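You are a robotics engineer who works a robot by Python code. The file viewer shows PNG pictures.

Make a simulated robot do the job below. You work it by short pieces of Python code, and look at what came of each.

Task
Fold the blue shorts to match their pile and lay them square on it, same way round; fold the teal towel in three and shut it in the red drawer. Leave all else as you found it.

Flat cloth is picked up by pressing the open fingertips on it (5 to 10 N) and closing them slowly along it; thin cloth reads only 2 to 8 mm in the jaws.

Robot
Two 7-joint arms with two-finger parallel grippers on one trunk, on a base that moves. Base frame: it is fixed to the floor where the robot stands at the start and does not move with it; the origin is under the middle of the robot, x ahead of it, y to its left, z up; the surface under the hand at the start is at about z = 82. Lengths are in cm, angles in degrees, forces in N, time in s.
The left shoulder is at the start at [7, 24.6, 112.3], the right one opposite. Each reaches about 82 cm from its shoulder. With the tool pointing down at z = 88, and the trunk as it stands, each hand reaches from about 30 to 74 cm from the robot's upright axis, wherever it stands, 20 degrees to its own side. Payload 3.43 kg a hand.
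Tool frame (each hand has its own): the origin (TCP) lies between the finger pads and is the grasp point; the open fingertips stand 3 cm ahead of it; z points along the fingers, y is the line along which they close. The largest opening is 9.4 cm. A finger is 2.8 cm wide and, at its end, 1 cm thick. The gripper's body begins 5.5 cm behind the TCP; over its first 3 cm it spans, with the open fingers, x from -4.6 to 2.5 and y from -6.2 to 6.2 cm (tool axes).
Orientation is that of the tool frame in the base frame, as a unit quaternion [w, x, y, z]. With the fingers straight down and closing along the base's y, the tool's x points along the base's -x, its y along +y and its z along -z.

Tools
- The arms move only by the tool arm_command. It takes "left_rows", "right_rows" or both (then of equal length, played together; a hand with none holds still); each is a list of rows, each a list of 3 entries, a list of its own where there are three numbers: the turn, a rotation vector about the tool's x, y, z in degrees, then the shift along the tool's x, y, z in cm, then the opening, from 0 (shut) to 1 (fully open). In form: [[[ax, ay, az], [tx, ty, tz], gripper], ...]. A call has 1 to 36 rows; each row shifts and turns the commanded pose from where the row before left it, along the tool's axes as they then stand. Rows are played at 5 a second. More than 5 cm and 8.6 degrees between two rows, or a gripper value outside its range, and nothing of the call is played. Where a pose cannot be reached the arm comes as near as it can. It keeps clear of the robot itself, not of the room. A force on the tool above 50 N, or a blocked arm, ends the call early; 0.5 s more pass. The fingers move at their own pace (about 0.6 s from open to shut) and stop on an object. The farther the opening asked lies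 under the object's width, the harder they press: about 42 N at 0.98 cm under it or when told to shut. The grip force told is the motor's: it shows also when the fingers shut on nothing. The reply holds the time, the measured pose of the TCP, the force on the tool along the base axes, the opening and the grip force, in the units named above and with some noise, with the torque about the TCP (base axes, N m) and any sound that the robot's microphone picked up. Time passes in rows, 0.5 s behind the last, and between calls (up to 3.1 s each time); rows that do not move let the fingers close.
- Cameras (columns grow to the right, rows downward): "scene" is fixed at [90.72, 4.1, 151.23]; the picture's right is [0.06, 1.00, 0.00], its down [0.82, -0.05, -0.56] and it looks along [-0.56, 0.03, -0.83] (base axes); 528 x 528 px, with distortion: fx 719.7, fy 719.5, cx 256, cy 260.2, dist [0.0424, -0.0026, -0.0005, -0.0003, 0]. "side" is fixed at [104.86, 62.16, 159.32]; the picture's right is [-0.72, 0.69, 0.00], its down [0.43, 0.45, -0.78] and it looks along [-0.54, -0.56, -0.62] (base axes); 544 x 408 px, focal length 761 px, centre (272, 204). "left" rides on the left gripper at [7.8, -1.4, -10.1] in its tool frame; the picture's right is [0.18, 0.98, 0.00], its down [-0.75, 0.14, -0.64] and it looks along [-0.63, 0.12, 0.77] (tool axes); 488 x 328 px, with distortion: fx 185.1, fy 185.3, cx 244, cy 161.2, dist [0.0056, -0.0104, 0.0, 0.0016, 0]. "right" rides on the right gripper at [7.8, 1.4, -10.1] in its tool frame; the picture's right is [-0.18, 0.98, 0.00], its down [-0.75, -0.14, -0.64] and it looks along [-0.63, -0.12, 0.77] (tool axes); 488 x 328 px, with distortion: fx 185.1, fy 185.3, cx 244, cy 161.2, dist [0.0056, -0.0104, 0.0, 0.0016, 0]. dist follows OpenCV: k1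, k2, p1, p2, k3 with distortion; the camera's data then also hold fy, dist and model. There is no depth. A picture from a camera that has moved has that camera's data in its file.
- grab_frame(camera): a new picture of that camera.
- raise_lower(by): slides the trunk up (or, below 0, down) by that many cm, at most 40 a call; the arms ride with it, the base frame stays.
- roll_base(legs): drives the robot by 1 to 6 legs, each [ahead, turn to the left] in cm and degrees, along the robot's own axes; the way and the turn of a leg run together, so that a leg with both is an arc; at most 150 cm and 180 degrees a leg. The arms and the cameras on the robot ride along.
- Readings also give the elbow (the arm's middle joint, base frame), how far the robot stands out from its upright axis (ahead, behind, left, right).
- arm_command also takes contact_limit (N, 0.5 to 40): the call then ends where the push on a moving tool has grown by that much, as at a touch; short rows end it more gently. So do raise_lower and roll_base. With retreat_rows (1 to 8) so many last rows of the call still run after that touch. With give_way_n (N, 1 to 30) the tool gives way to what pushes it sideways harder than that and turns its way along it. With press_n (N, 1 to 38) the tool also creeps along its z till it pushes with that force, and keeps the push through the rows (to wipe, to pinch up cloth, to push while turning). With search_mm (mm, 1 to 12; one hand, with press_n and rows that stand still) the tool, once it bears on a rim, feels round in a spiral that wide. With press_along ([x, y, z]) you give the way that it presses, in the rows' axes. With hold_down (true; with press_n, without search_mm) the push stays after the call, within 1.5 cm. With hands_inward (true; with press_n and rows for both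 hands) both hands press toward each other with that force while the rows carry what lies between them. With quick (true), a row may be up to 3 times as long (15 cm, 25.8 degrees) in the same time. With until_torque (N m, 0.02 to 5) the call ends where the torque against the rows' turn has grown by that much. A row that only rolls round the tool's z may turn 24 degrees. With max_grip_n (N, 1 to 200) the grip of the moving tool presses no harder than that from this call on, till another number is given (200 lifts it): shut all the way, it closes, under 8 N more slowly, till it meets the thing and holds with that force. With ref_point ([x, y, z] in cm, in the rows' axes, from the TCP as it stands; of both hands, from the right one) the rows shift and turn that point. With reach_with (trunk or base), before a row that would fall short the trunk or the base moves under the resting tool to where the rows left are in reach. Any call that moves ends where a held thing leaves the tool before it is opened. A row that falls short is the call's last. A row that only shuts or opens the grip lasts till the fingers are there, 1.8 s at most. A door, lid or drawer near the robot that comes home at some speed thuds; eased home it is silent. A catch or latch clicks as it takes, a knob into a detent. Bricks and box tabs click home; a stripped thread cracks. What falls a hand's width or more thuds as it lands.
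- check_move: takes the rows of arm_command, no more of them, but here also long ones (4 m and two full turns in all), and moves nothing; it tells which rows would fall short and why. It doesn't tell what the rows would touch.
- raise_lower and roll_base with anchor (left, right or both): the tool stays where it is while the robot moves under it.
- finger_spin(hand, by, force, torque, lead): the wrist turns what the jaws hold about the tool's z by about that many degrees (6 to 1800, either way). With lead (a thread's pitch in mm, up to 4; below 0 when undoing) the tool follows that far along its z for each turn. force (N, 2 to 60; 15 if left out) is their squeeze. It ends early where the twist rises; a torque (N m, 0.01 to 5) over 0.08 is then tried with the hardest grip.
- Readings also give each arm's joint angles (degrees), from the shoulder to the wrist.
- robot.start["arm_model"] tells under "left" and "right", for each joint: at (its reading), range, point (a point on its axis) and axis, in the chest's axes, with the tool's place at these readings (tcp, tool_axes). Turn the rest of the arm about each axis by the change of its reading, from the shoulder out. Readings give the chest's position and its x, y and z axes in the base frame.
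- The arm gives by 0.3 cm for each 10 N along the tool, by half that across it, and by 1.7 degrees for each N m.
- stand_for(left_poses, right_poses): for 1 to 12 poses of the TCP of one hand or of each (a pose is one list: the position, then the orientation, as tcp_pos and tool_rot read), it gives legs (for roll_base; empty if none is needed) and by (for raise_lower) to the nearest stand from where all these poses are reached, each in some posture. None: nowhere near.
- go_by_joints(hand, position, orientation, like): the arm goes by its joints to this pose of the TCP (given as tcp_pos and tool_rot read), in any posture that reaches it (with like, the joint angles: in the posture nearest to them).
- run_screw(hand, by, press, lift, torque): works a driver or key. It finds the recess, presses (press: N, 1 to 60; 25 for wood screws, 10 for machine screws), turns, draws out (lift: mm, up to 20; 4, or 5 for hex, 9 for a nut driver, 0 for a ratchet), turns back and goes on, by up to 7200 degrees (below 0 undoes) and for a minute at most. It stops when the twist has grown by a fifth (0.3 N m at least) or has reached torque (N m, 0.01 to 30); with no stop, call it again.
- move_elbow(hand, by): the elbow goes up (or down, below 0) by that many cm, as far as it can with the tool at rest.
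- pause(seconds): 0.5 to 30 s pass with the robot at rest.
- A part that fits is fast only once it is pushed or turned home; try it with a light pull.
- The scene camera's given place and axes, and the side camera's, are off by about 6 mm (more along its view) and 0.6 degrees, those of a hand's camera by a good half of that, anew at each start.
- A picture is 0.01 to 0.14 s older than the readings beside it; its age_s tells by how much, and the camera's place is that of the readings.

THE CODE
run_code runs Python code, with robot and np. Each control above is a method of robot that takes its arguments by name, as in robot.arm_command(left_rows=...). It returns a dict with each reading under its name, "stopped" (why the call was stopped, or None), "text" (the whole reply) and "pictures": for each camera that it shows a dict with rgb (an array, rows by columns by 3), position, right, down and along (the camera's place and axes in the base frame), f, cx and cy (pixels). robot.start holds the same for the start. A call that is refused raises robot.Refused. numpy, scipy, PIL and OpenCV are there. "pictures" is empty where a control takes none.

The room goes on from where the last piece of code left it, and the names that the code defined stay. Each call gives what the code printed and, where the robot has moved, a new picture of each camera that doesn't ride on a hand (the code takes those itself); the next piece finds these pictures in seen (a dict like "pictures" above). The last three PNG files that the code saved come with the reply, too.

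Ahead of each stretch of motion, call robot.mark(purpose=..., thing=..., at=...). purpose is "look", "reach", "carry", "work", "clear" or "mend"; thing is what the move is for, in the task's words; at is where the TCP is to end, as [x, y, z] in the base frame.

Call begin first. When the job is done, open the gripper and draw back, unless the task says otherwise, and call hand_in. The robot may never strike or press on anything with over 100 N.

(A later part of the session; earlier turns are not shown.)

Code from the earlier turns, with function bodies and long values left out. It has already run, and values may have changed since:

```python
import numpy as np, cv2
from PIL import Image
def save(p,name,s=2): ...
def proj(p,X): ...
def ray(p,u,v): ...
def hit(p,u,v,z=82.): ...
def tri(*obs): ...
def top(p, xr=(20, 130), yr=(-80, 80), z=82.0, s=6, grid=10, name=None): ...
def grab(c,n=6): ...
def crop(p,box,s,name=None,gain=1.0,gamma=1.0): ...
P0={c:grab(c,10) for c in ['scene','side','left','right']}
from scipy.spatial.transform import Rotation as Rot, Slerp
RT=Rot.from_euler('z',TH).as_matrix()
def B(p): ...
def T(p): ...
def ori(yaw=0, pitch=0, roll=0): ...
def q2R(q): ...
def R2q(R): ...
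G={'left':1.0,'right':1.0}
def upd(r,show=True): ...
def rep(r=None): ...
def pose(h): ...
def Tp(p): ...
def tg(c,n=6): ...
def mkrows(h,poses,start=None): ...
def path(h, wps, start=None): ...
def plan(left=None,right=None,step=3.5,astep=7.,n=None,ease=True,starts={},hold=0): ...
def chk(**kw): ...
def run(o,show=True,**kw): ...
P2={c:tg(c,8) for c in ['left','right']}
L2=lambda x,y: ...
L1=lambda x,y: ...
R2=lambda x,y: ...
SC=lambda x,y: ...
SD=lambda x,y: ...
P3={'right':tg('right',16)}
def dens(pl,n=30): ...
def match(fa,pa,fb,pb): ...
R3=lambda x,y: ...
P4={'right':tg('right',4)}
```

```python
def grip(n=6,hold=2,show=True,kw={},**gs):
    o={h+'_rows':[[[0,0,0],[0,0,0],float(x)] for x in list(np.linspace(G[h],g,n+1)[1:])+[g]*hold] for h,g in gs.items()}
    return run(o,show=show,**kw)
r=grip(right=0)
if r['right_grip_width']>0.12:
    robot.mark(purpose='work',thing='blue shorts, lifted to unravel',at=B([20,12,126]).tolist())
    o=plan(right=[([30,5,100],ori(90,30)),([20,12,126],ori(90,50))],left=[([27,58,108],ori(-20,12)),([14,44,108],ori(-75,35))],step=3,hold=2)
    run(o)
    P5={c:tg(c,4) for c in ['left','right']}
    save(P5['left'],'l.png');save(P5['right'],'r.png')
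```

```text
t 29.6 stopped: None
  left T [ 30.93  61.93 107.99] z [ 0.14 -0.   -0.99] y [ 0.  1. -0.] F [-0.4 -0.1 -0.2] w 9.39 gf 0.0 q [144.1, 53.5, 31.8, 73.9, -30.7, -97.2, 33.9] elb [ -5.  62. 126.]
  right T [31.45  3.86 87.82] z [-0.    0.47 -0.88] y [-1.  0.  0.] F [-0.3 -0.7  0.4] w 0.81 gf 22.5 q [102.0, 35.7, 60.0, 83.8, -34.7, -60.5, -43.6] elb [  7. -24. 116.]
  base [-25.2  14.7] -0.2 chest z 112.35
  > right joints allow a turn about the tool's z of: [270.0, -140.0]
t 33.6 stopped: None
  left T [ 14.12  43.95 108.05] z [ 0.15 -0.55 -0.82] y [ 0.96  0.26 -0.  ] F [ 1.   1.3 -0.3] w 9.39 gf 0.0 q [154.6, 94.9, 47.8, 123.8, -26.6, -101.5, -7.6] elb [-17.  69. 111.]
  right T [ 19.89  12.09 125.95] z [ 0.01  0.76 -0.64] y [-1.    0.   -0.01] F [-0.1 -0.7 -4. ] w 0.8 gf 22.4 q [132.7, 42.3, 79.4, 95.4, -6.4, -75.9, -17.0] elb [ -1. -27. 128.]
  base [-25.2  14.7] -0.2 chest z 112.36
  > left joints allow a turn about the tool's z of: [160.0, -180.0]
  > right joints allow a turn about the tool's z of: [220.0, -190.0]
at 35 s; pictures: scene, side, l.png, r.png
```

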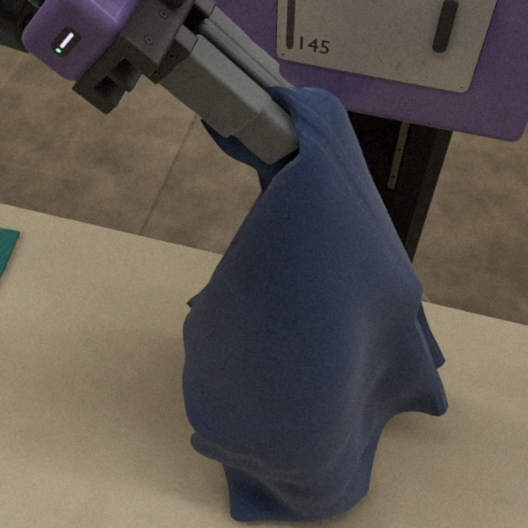

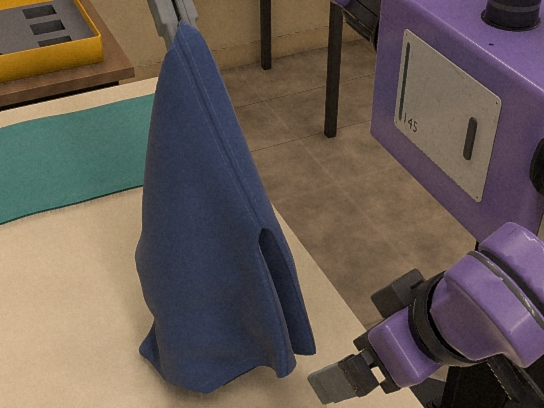

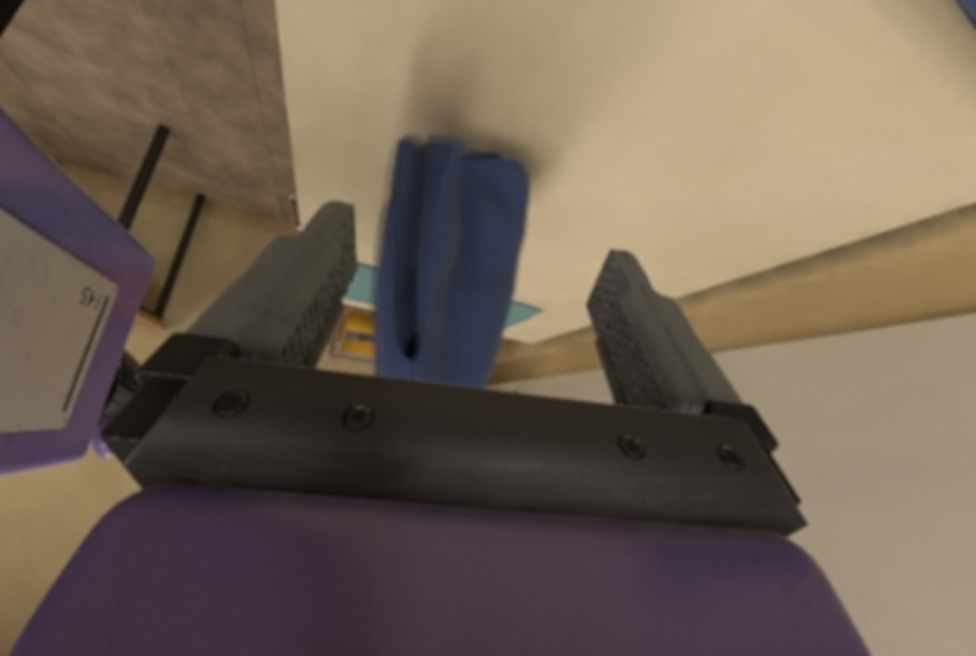

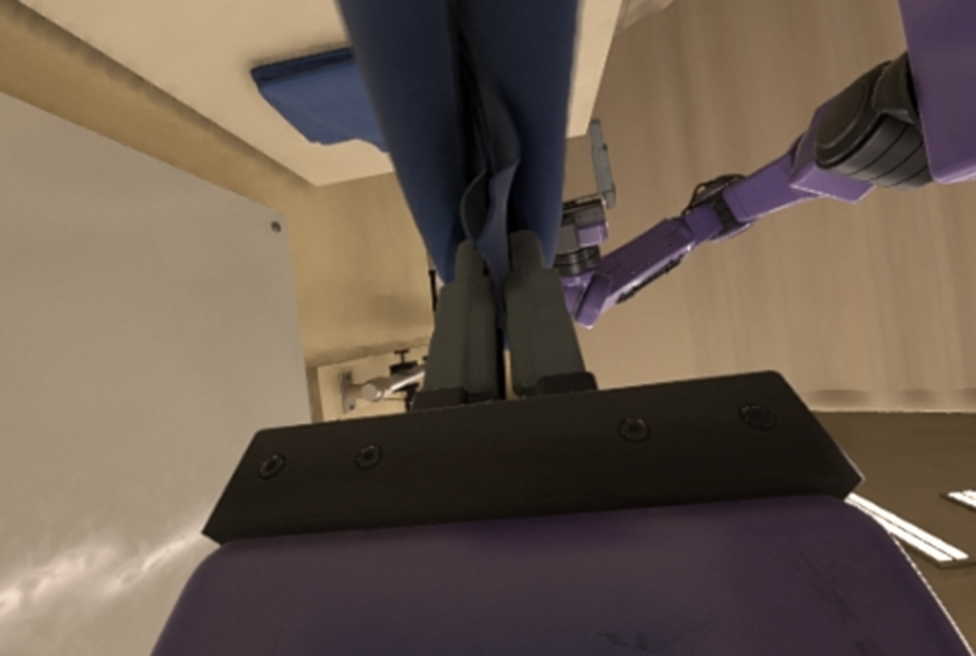

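```python
P5={c:tg(c,10) for c in ['left','right','scene','side']}
crop(P5['scene'],(160,60,480,528),3,'a.png',gain=2.2)
crop(P5['side'],(115,10,345,408),3.5,'b.png',gain=1.9)
x=crop(P5['left'],(165,50,295,200),6,gain=1.9); y=crop(P5['right'],(165,0,305,150),6,gain=3)
Image.fromarray(np.hstack([x,y])).save('c.png')
```

```text
at 36 s; pictures: a.png, b.png, c.png
```

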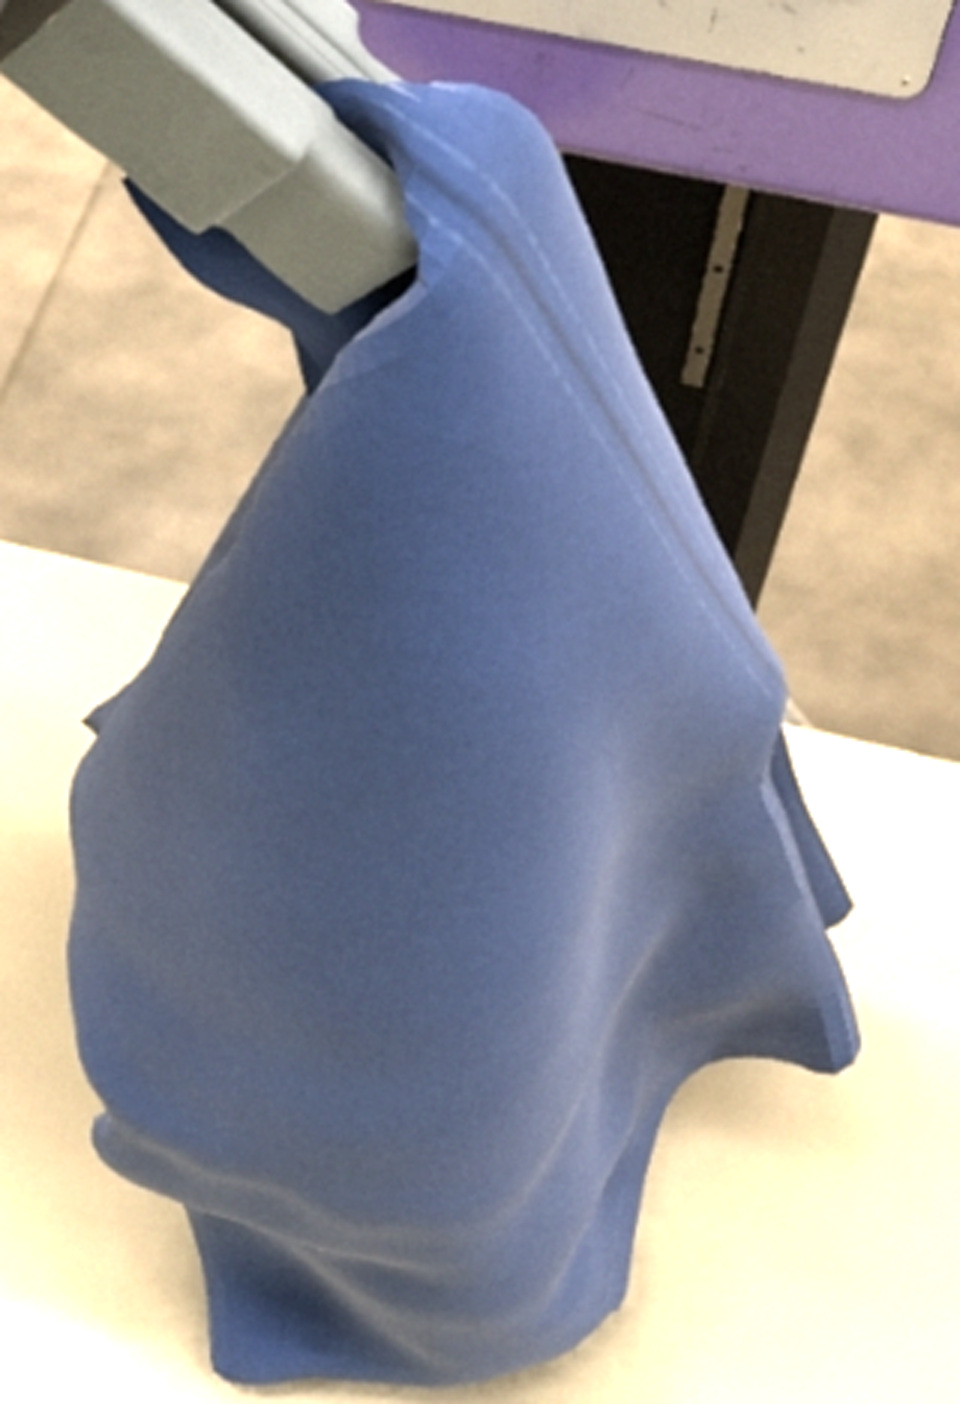

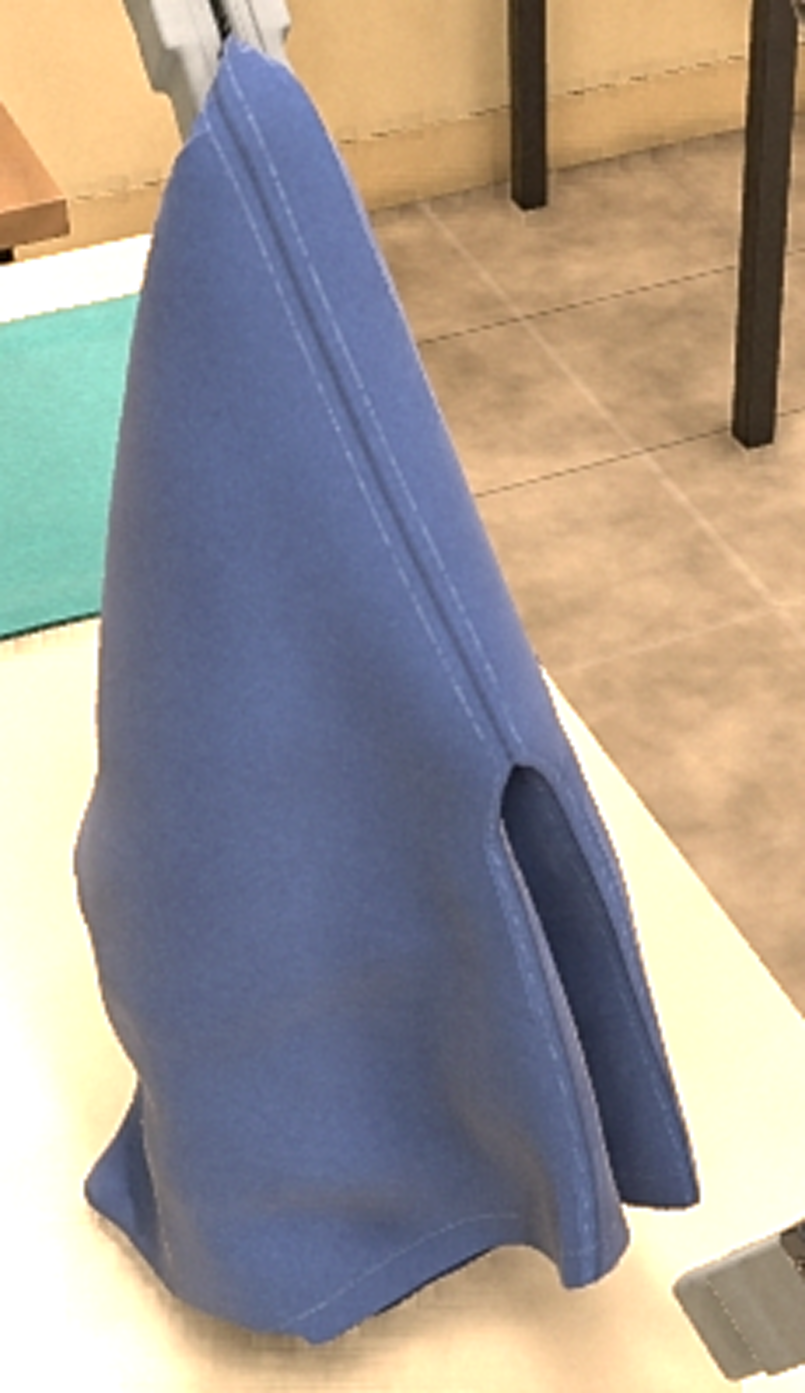

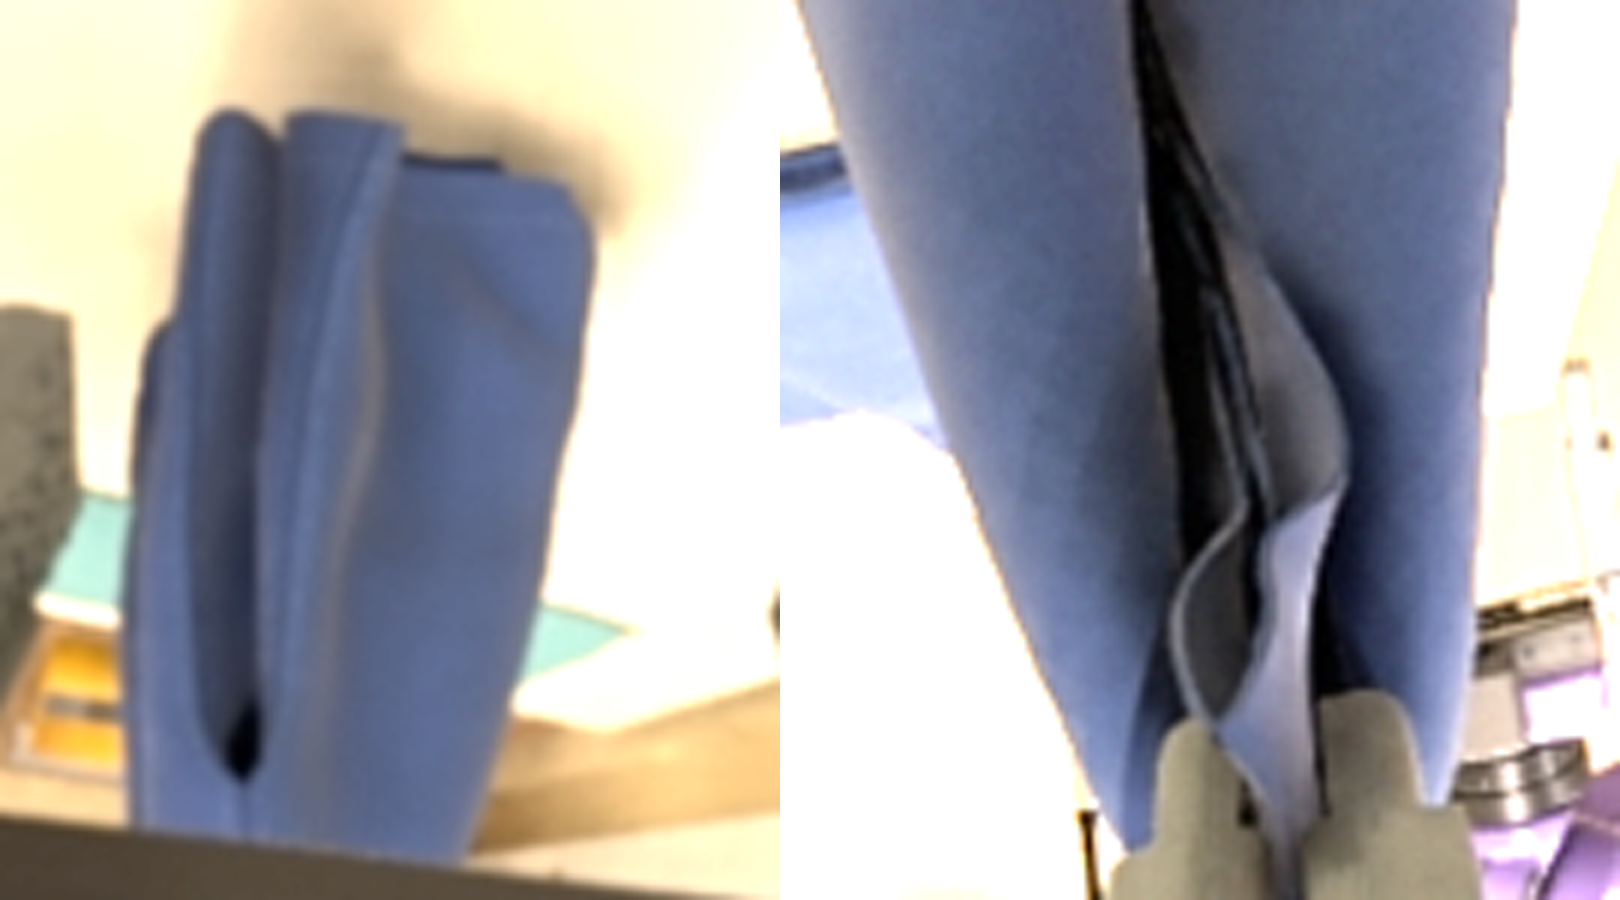

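```python
def CR(p,x0,y0,s): return lambda x,y:(p,x0+(x+.5)/s-.5,y0+(y+.5)/s-.5)
a=CR(P5['scene'],160,60,3); b=CR(P5['side'],115,10,3.5); c=CR(P5['left'],165,50,6)
def pt(n,*o):
    X,e=tri(*o); print(n,X.round(1),np.round(e,2)); return X
pt('A corner',a(835,1072),b(570,1287),c(402,125))
pt('A fold',a(860,1040),b(628,1240),c(290,115))
pt('B corner',a(850,908),b(697,1203),c(225,108))
pt('crotch',a(783,700),b(520,762),c(243,778))
pt('A outer',a(215,1370),b(88,1192))
pt('A hem touch',a(622,1305),b(318,1342),c(575,190))
pt('seam top',a(440,175),b(232,75))
```

```text
A corner [16.5 29.2 88.5] [0.65 0.38 0.31]
A fold [14.3 29.3 89.3] [1.91 0.72 1.33]
B corner [11.6 28.8 89.9] [0.6  0.36 0.27]
crotch [ 15.9  24.2 107.1] [0.62 0.47 0.17]
A outer [28.8 13.1 82.4] [0.37 0.37]
A hem touch [24.  24.7 84.3] [0.48 0.45 0.08]
seam top [ 20.6  15.7 126.6] [0.54 0.54]
at 36 s; pictures: none, as the robot has not moved
```

```python
o=plan(right=[([20,11,136],ori(90,60))],left=[([15,39,104],ori(-90,85))],hold=2)
print(robot.check_move(**o)['text'])
robot.mark(purpose='reach',thing='inner hem corners of the blue shorts',at=B([15,39,104]).tolist())
run(o)
P6={c:tg(c,6) for c in ['left','right','scene','side']}
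crop(P6['scene'],(160,0,500,480),2.5,'a.png',gain=2.2)
crop(P6['side'],(115,0,345,408),3,'b.png',gain=1.9)
crop(P6['left'],(130,0,350,200),5,'c.png',gain=1.9);
```

```text
every row is in reach
t 38.7 stopped: None
  left T [ 15.1   39.01 103.93] z [ 0.   -1.   -0.08] y [1. 0. 0.] F [ 1.7  2.7 -0.1] w 9.39 gf 0.0 q [147.0, 94.5, 23.8, 115.4, 12.2, -77.7, -73.5] elb [-16.  69. 110.]
  right T [ 20.03  11.01 135.98] z [ 0.    0.87 -0.5 ] y [-1.  0. -0.] F [-0.4 -1.  -5.1] w 0.8 gf 22.3 q [135.2, 40.0, 84.1, 83.0, 4.1, -81.1, -15.9] elb [ -1. -26. 129.]
  base [-25.2  14.7] -0.2 chest z 112.26
  > left joints allow a turn about the tool's z of: [110.0, -240.0]
  > right joints allow a turn about the tool's z of: [220.0, -190.0]
at 40 s; pictures: scene, side, a.png, b.png, c.png
```

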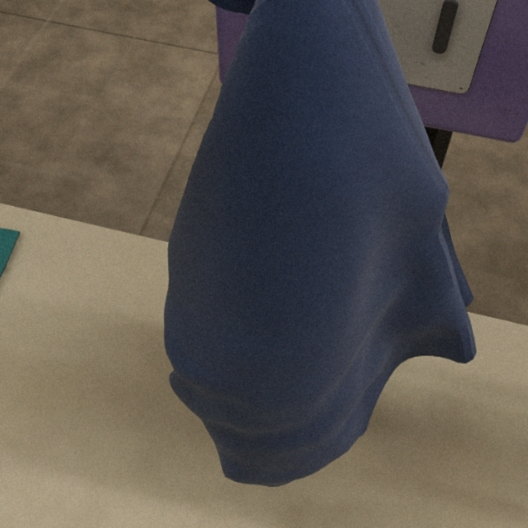

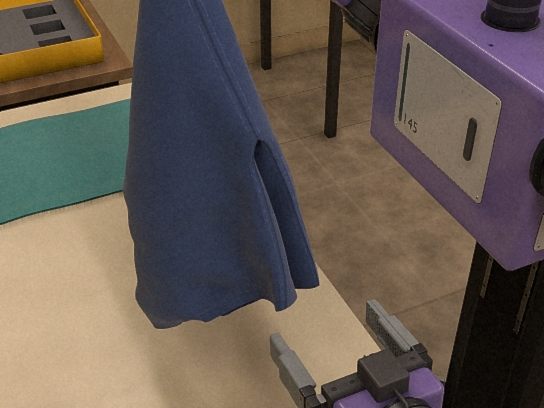

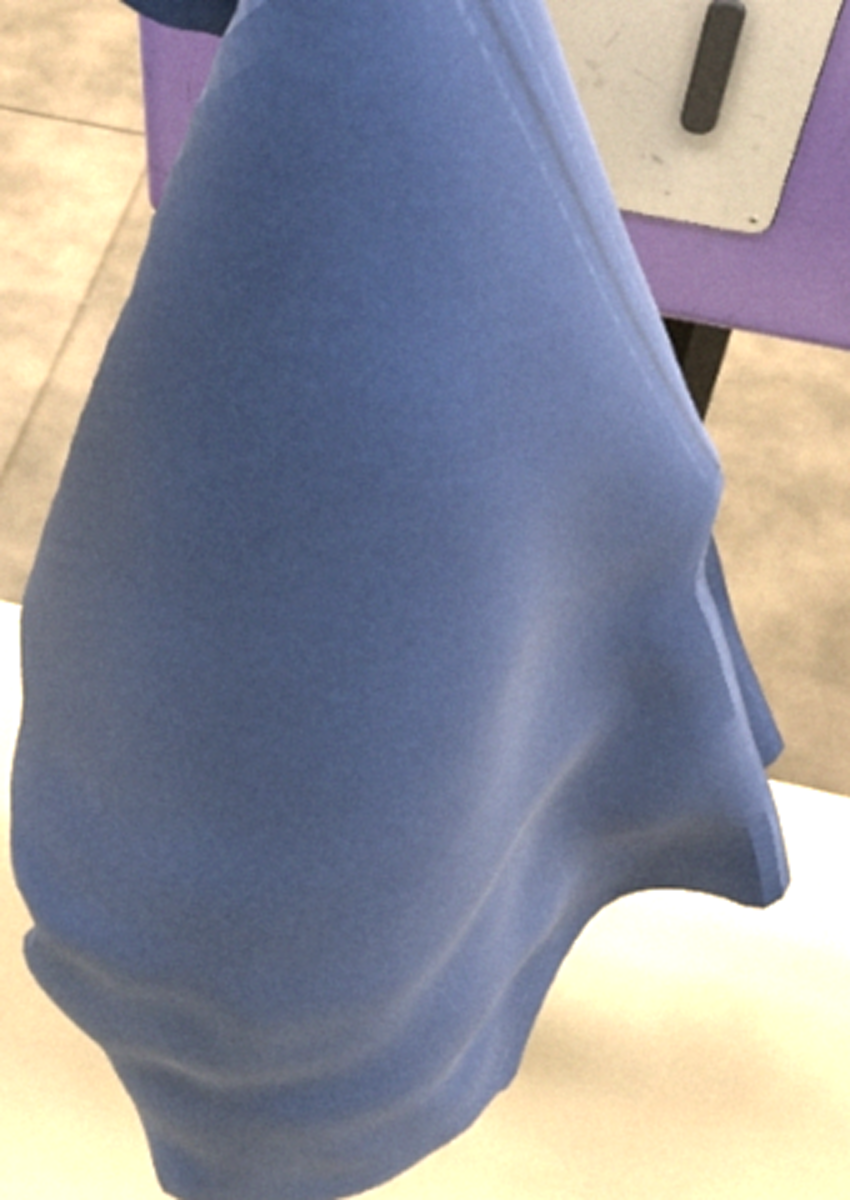

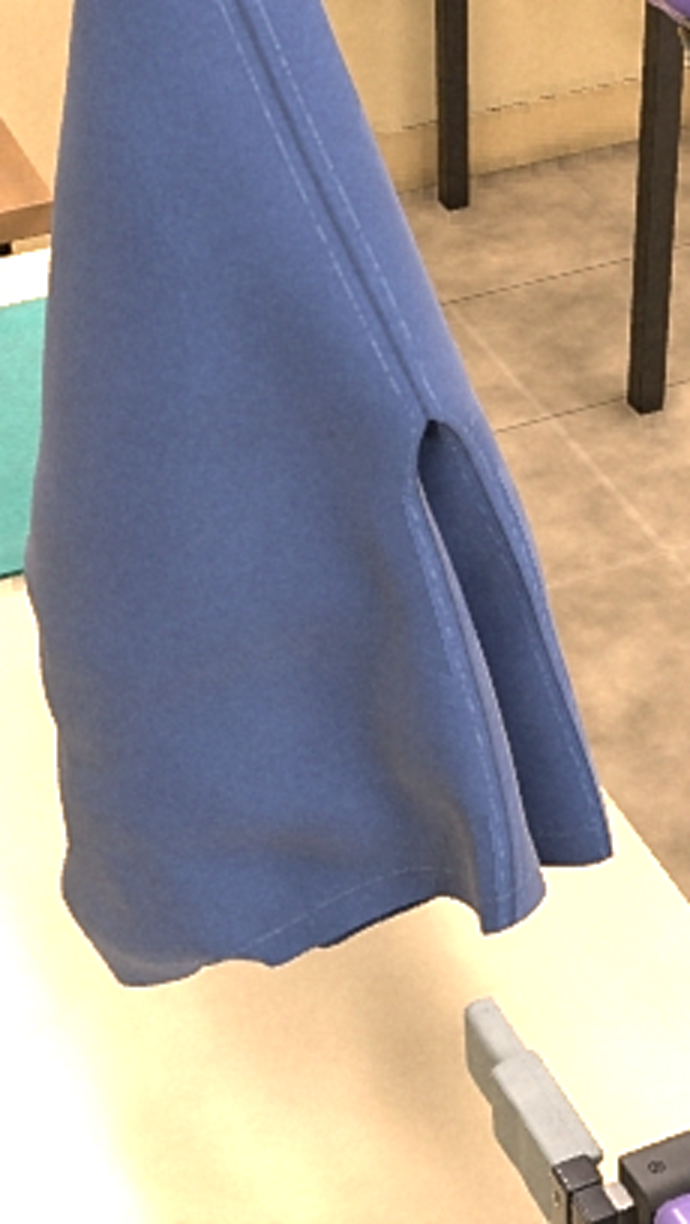

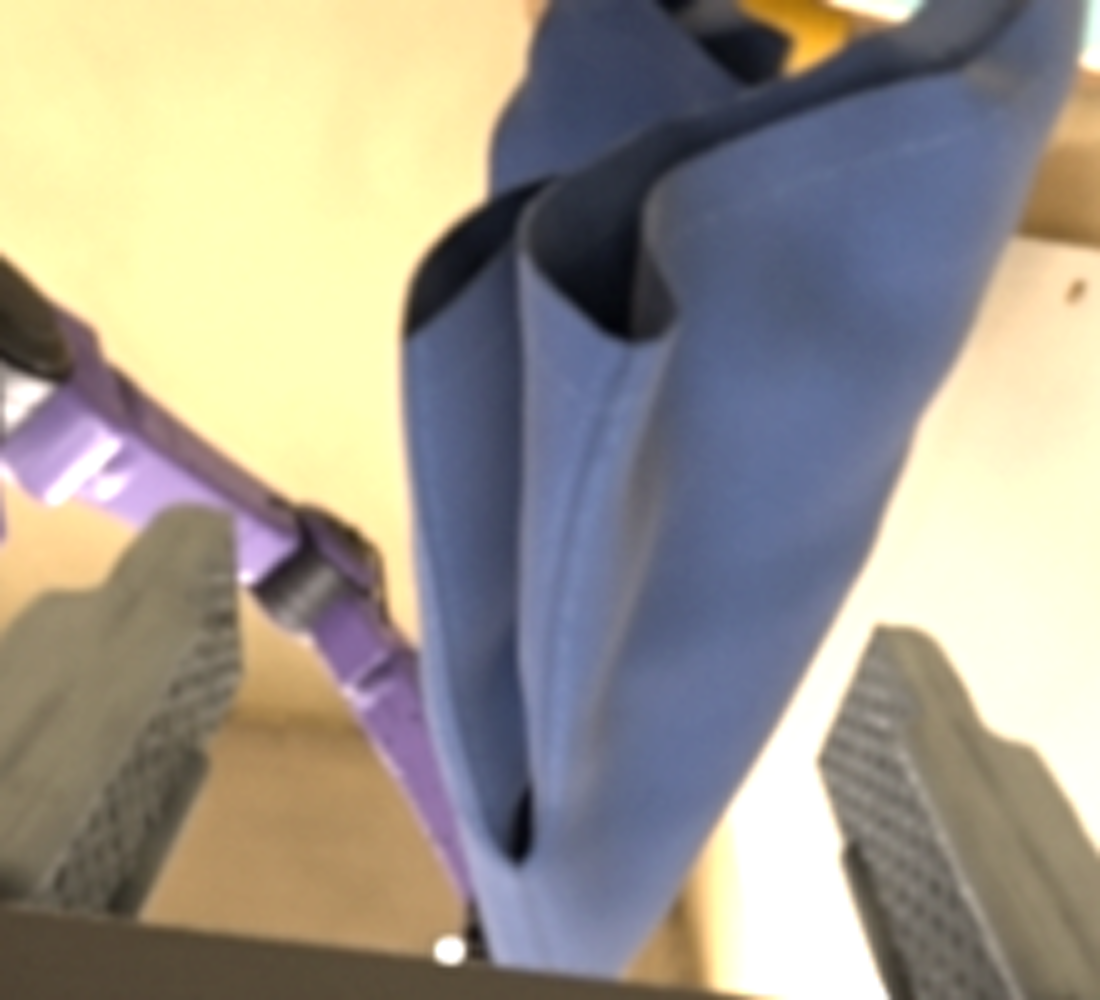

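```python
a=CR(P6['scene'],160,0,2.5); b=CR(P6['side'],115,0,3); c=CR(P6['left'],130,0,5)
pt('A inseam hem',a(775,903),b(503,930),c(632,343))
pt('B tip',a(783,748),b(610,855),c(408,335))
pt('crotch',a(718,478),b(432,420),c(520,865))
pt('A inner bulge',b(545,890),c(522,245))
P6['right']=tg('right',24)
crop(P6['right'],(170,0,320,170),7,'a.png',gain=1.9,gamma=.6)
crop(P5['right'],(170,0,320,170),7,'b.png',gain=1.9,gamma=.6)
crop(P4['right'],(170,40,330,180),7,'c.png',gain=1.9,gamma=.8);
```

```text
A inseam hem [16.1 29.4 99.7] [0.77 0.46 0.35]
B tip [ 11.4  28.8 100.7] [0.47 0.52 0.22]
crotch [ 16.   23.6 118. ] [0.27 0.35 0.12]
A inner bulge [13.2 27.1 98.8] [0.17 0.17]
at 40 s; pictures: a.png, b.png, c.png
```

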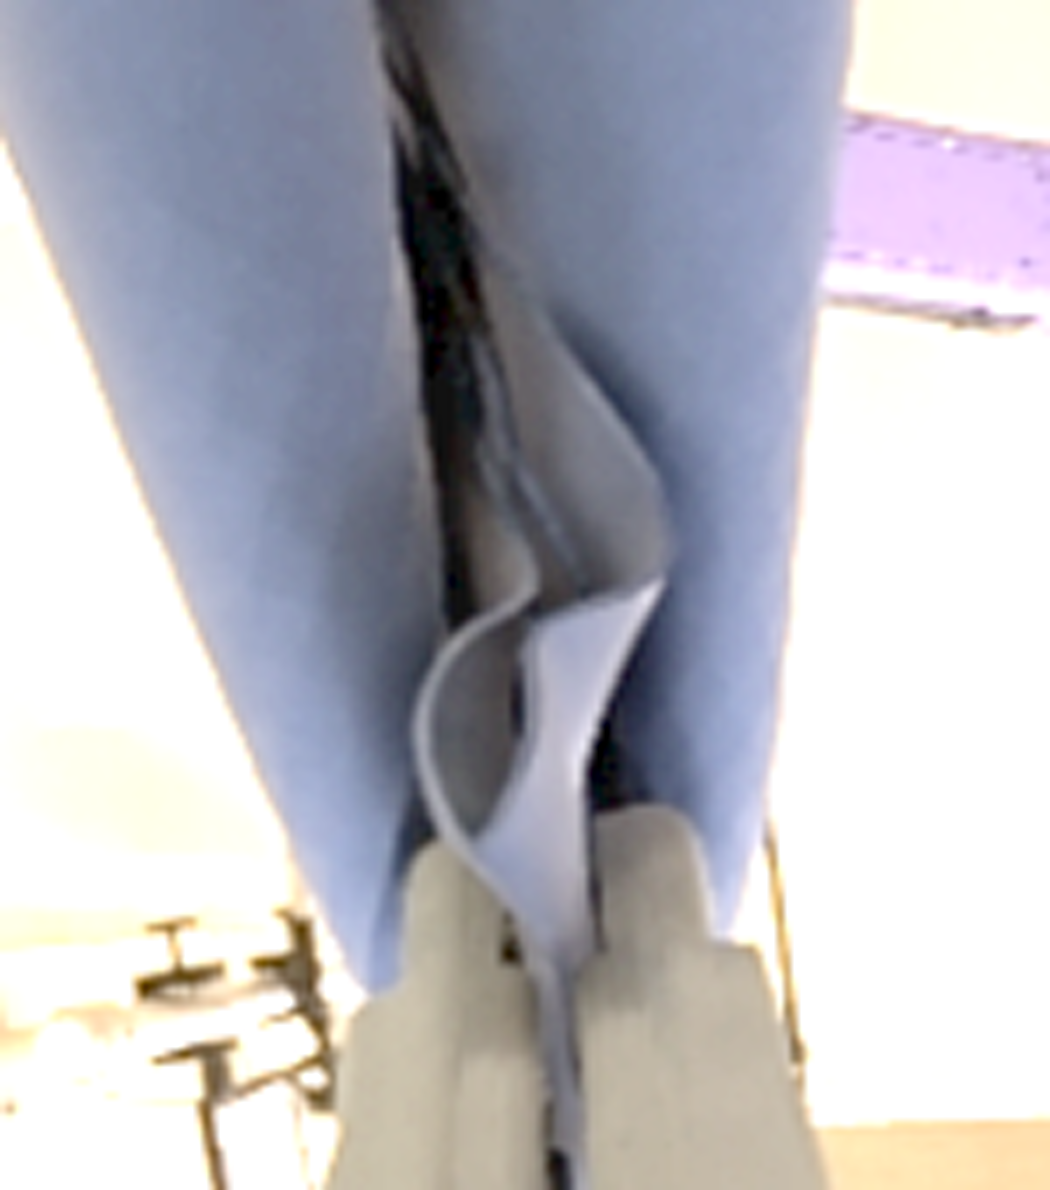

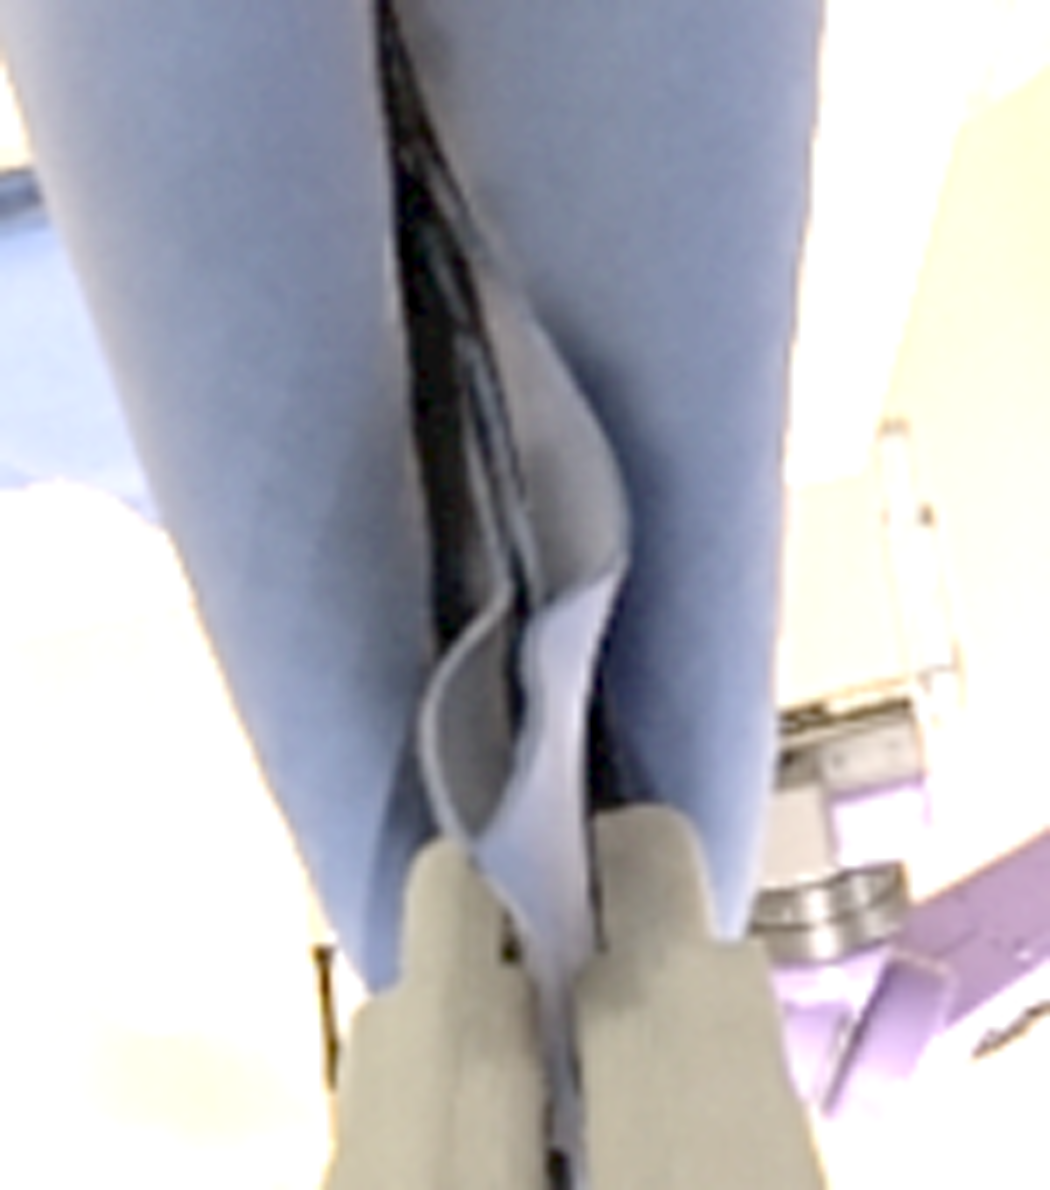

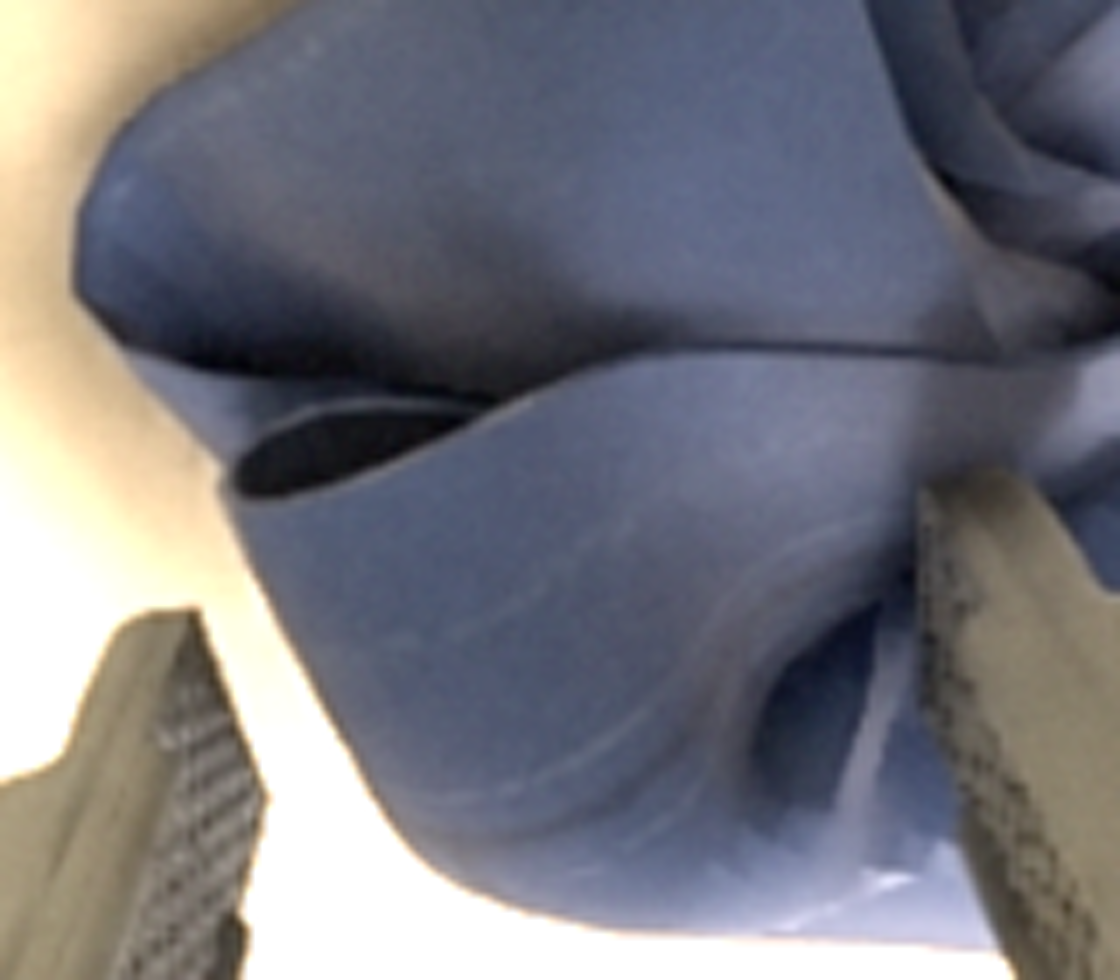

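```python
robot.mark(purpose='reach',thing='inner hem corners of the blue shorts',at=B([14.3,28,102.8]).tolist())
run(plan(left=[([14.3,34,103.2],ori(-90,85)),([14.3,28,102.8],ori(-90,85))],step=2,hold=1))
P7={c:tg(c,4) for c in ['left','side']}
crop(P7['left'],(130,0,350,200),4,'c.png',gain=1.9);
crop(P7['side'],(200,200,400,408),4,'b.png',gain=1.9);
```

```text
t 41.9 stopped: None
  left T [ 14.21  28.03 102.76] z [-0.   -1.   -0.09] y [ 1.   -0.   -0.01] F [ 1.2  2.9 -0.3] w 9.39 gf 0.0 q [134.6, 73.6, 27.6, 125.4, 27.6, -53.9, -101.2] elb [-10.  67. 117.]
  right T [ 20.04  10.98 135.95] z [ 0.    0.87 -0.5 ] y [-1.  0. -0.] F [-0.5 -1.  -4.9] w 0.8 gf 22.4 q [135.2, 40.0, 84.1, 83.0, 4.0, -81.0, -15.9] elb [ -1. -26. 129.]
  base [-25.2  14.7] -0.2 chest z 112.26
  > left joints allow a turn about the tool's z of: [80.0, -300.0]
at 42 s; pictures: scene, side, c.png, b.png
```

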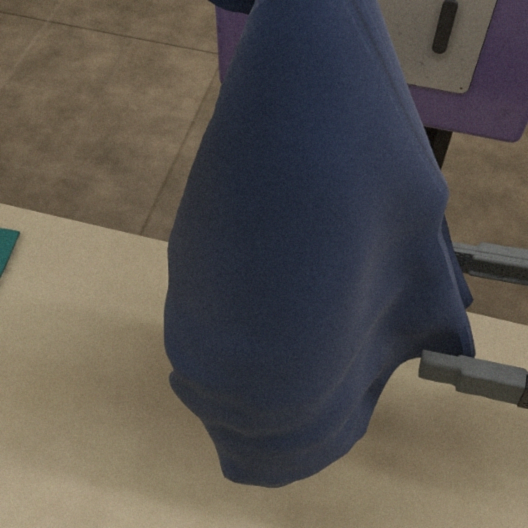

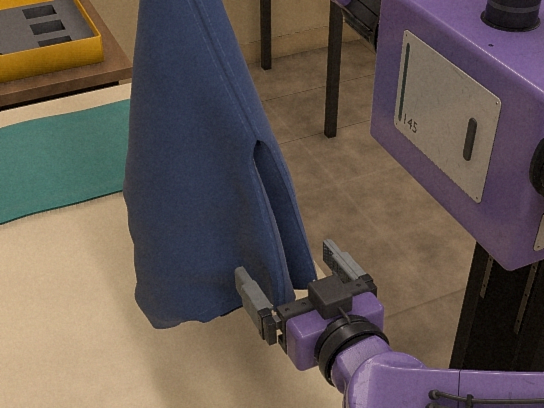

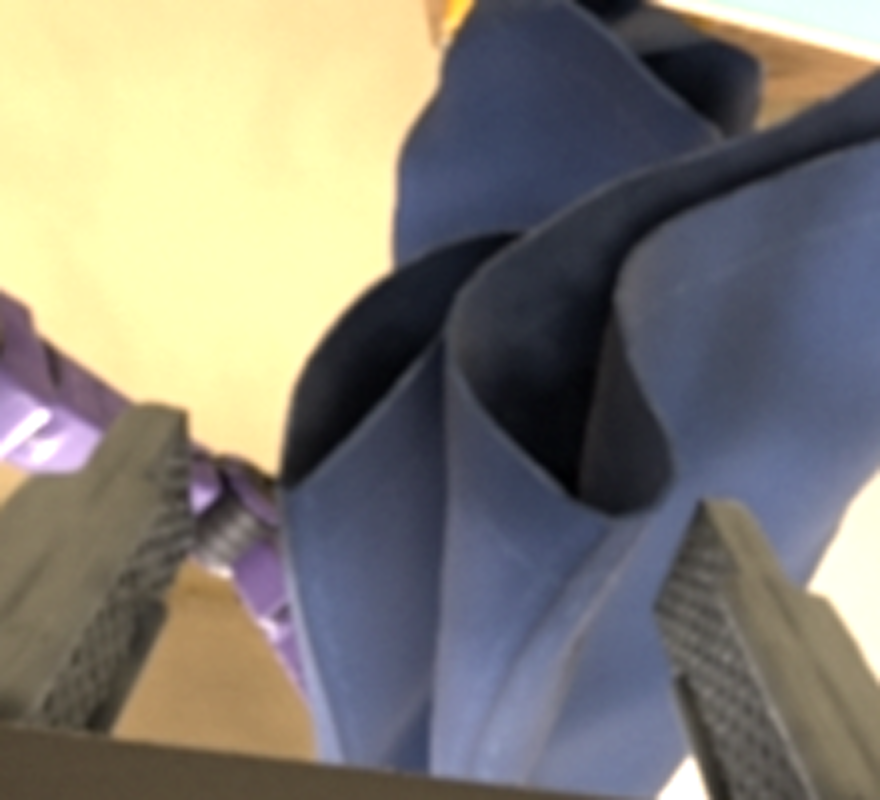

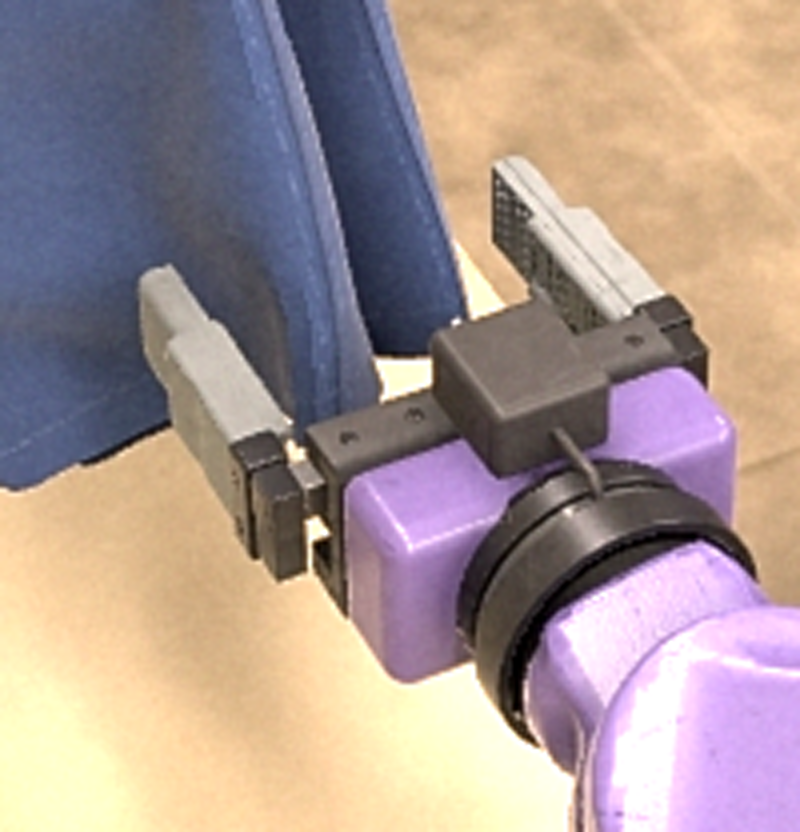

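```python
r=grip(left=0,n=5,hold=1)
def gp(h,d=2.0):
    p,R=pose(h); return T(p+R[:,2]*d)
def tcp_for(g,R,d=2.0): return np.array(g,float)-(RT.T@R)[:,2]*d
gl,gr=gp('left'),gp('right'); print(gl,gr,np.linalg.norm(gl-gr))
c0=(gl+gr)/2; d0=gl-gr; L0=np.linalg.norm(d0); d0/=L0
c1=np.array([21,15,119.]); d1=np.array([0,1.,0]); wl=[];wr=[]
for s in (.25,.5,.75,1):
    d=Rot.from_rotvec(np.cross(d0,d1)/np.linalg.norm(np.cross(d0,d1))*np.arccos(d0@d1)*s).apply(d0); c=c0+(c1-c0)*s; Ls=L0+.5*s
    Rl=ori(-90,85-60*s); Rr=ori(90,60-25*s)
    wl.append((tcp_for(c+d*Ls/2,Rl),Rl)); wr.append((tcp_for(c-d*Ls/2,Rr),Rr))
o=plan(left=wl,right=wr,step=2.2,astep=5,hold=3)
t=robot.check_move(**o)['text']; print(t)
if r['left_grip_width']>.3 and 'every row' in t:
    robot.mark(purpose='work',thing='blue shorts, folded leg on leg',at=B(wl[-1][0]).tolist())
    run(o)
    P8={c:tg(c,6) for c in ['left','right']}
    save(P8['left'],'l.png');save(P8['right'],'r.png')
```

```text
t 49.2 stopped: None
  left T [ 14.25  28.01 102.78] z [-0.   -1.   -0.09] y [ 1.   -0.   -0.01] F [1.4 2.3 0.1] w 0.69 gf 42.1 q [134.5, 73.5, 27.8, 125.3, 27.6, -53.8, -101.2] elb [ -9.  67. 117.]
  right T [ 20.04  10.99 135.95] z [ 0.    0.87 -0.5 ] y [-1.  0. -0.] F [-0.6 -0.8 -5.1] w 0.8 gf 22.6 q [135.2, 40.0, 84.1, 83.0, 4.0, -81.0, -15.9] elb [ -1. -26. 129.]
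  base [-25.2  14.7] -0.2 chest z 112.26
  > left joints allow a turn about the tool's z of: [80.0, -300.0]
[ 14.25004152  26.01968598 102.60170915] [ 20.04452608  12.72287469 134.95266408] 35.45370963094853
every row is in reach
t 53.1 stopped: None
  left T [ 20.95  33.71 120.82] z [ 0.   -0.42 -0.91] y [1. 0. 0.] F [-0.4  0.4 -1.5] w 0.69 gf 41.6 q [155.7, 45.4, 47.0, 94.5, 2.4, -100.6, -23.5] elb [ -7.  59. 131.]
  right T [ 20.96  -4.13 120.74] z [-0.01  0.57 -0.82] y [-1.   -0.    0.01] F [ 0.1 -0.3 -1.6] w 0.8 gf 22.3 q [133.6, 57.9, 74.7, 95.9, -5.4, -104.2, -14.2] elb [ -5. -33. 124.]
  base [-25.2  14.7] -0.2 chest z 112.29
  > left joints allow a turn about the tool's z of: [210.0, -210.0]
  > right joints allow a turn about the tool's z of: [220.0, -200.0]
at 54 s; pictures: scene, side, l.png, r.png
```

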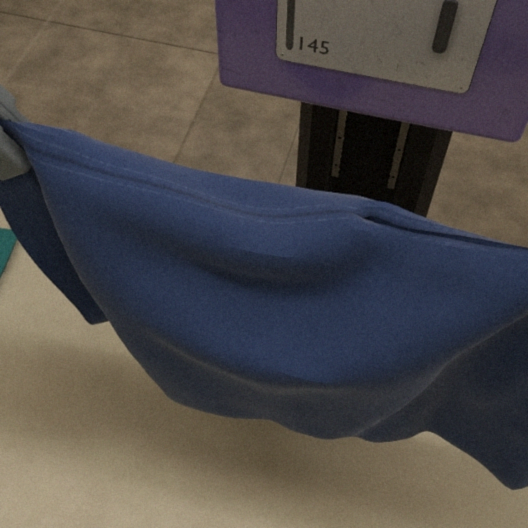

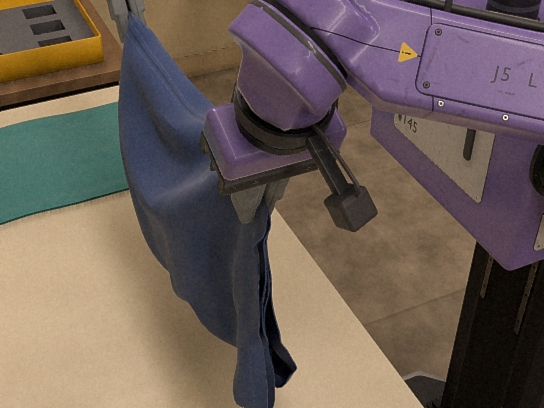

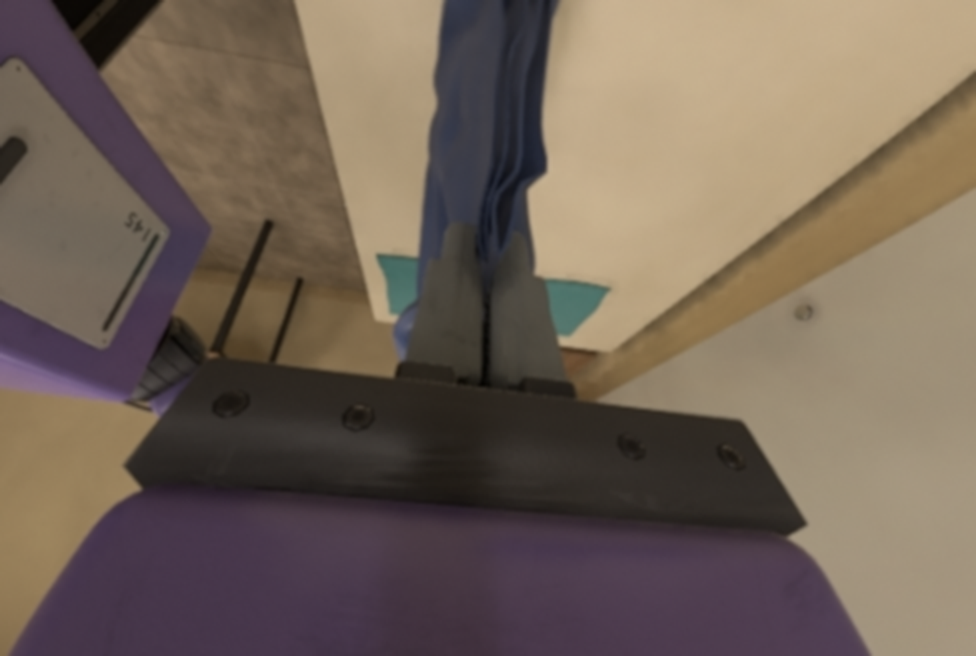

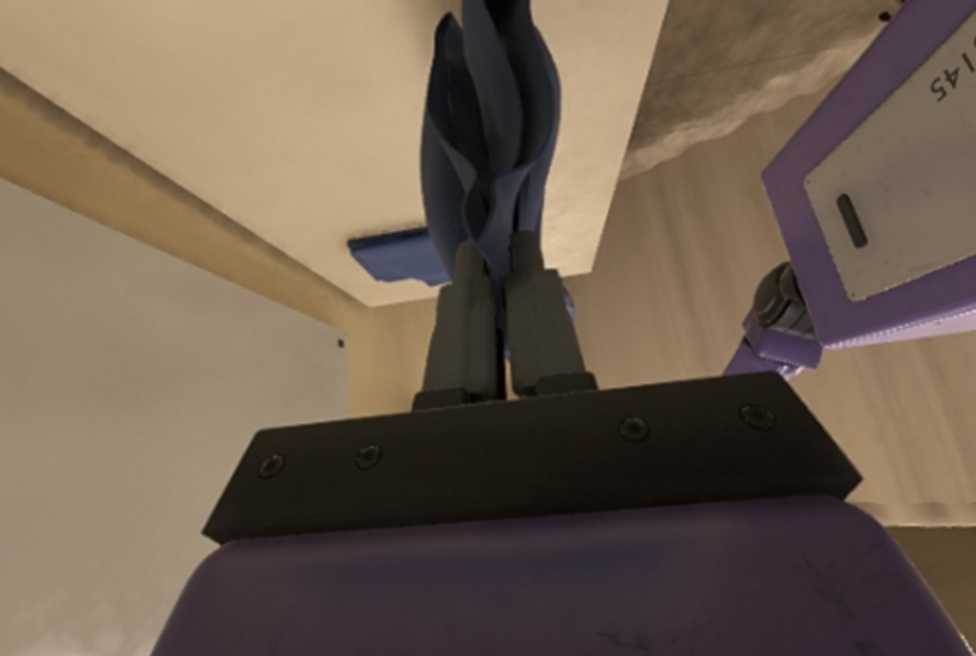

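```python
def cur(h): p,R=pose(h); return T(p),R
def rel(h,d): p,R=cur(h); return (p+np.array(d,float),R)
robot.mark(purpose='work',thing='blue shorts, drawn taut',at=B(rel('left',[0,1.3,0])[0]).tolist())
run(plan(left=[rel('left',[0,1.3,0])],right=[rel('right',[0,-1.3,0])],step=.4,ease=False,hold=2),contact_limit=4)
P8={c:tg(c,12) for c in ['left','right','scene','side']}
x=crop(P8['right'],(195,0,300,150),7,gain=1.9,gamma=.6); y=crop(P8['left'],(195,0,300,150),7,gain=1.6,gamma=.7)
Image.fromarray(np.hstack([x,y])).save('a.png')
crop(P8['scene'],(0,60,528,528),2,'b.png',gain=2.2);
```

```text
t 55.1 stopped: None
  left T [ 20.94  35.04 120.86] z [ 0.01 -0.42 -0.91] y [1. 0. 0.] F [ 0.  -0.6 -1.1] w 0.69 gf 41.9 q [156.3, 46.8, 46.2, 94.3, 2.6, -102.1, -23.8] elb [ -8.  59. 131.]
  right T [ 20.99  -5.43 120.72] z [-0.01  0.57 -0.82] y [-1.   -0.    0.01] F [ 0.   0.5 -2.4] w 0.8 gf 22.1 q [133.9, 59.2, 74.2, 95.4, -4.6, -106.1, -14.6] elb [ -5. -33. 124.]
  base [-25.2  14.7] -0.2 chest z 112.29
  > left joints allow a turn about the tool's z of: [210.0, -210.0]
  > right joints allow a turn about the tool's z of: [220.0, -200.0]
at 56 s; pictures: scene, side, a.png, b.png
```

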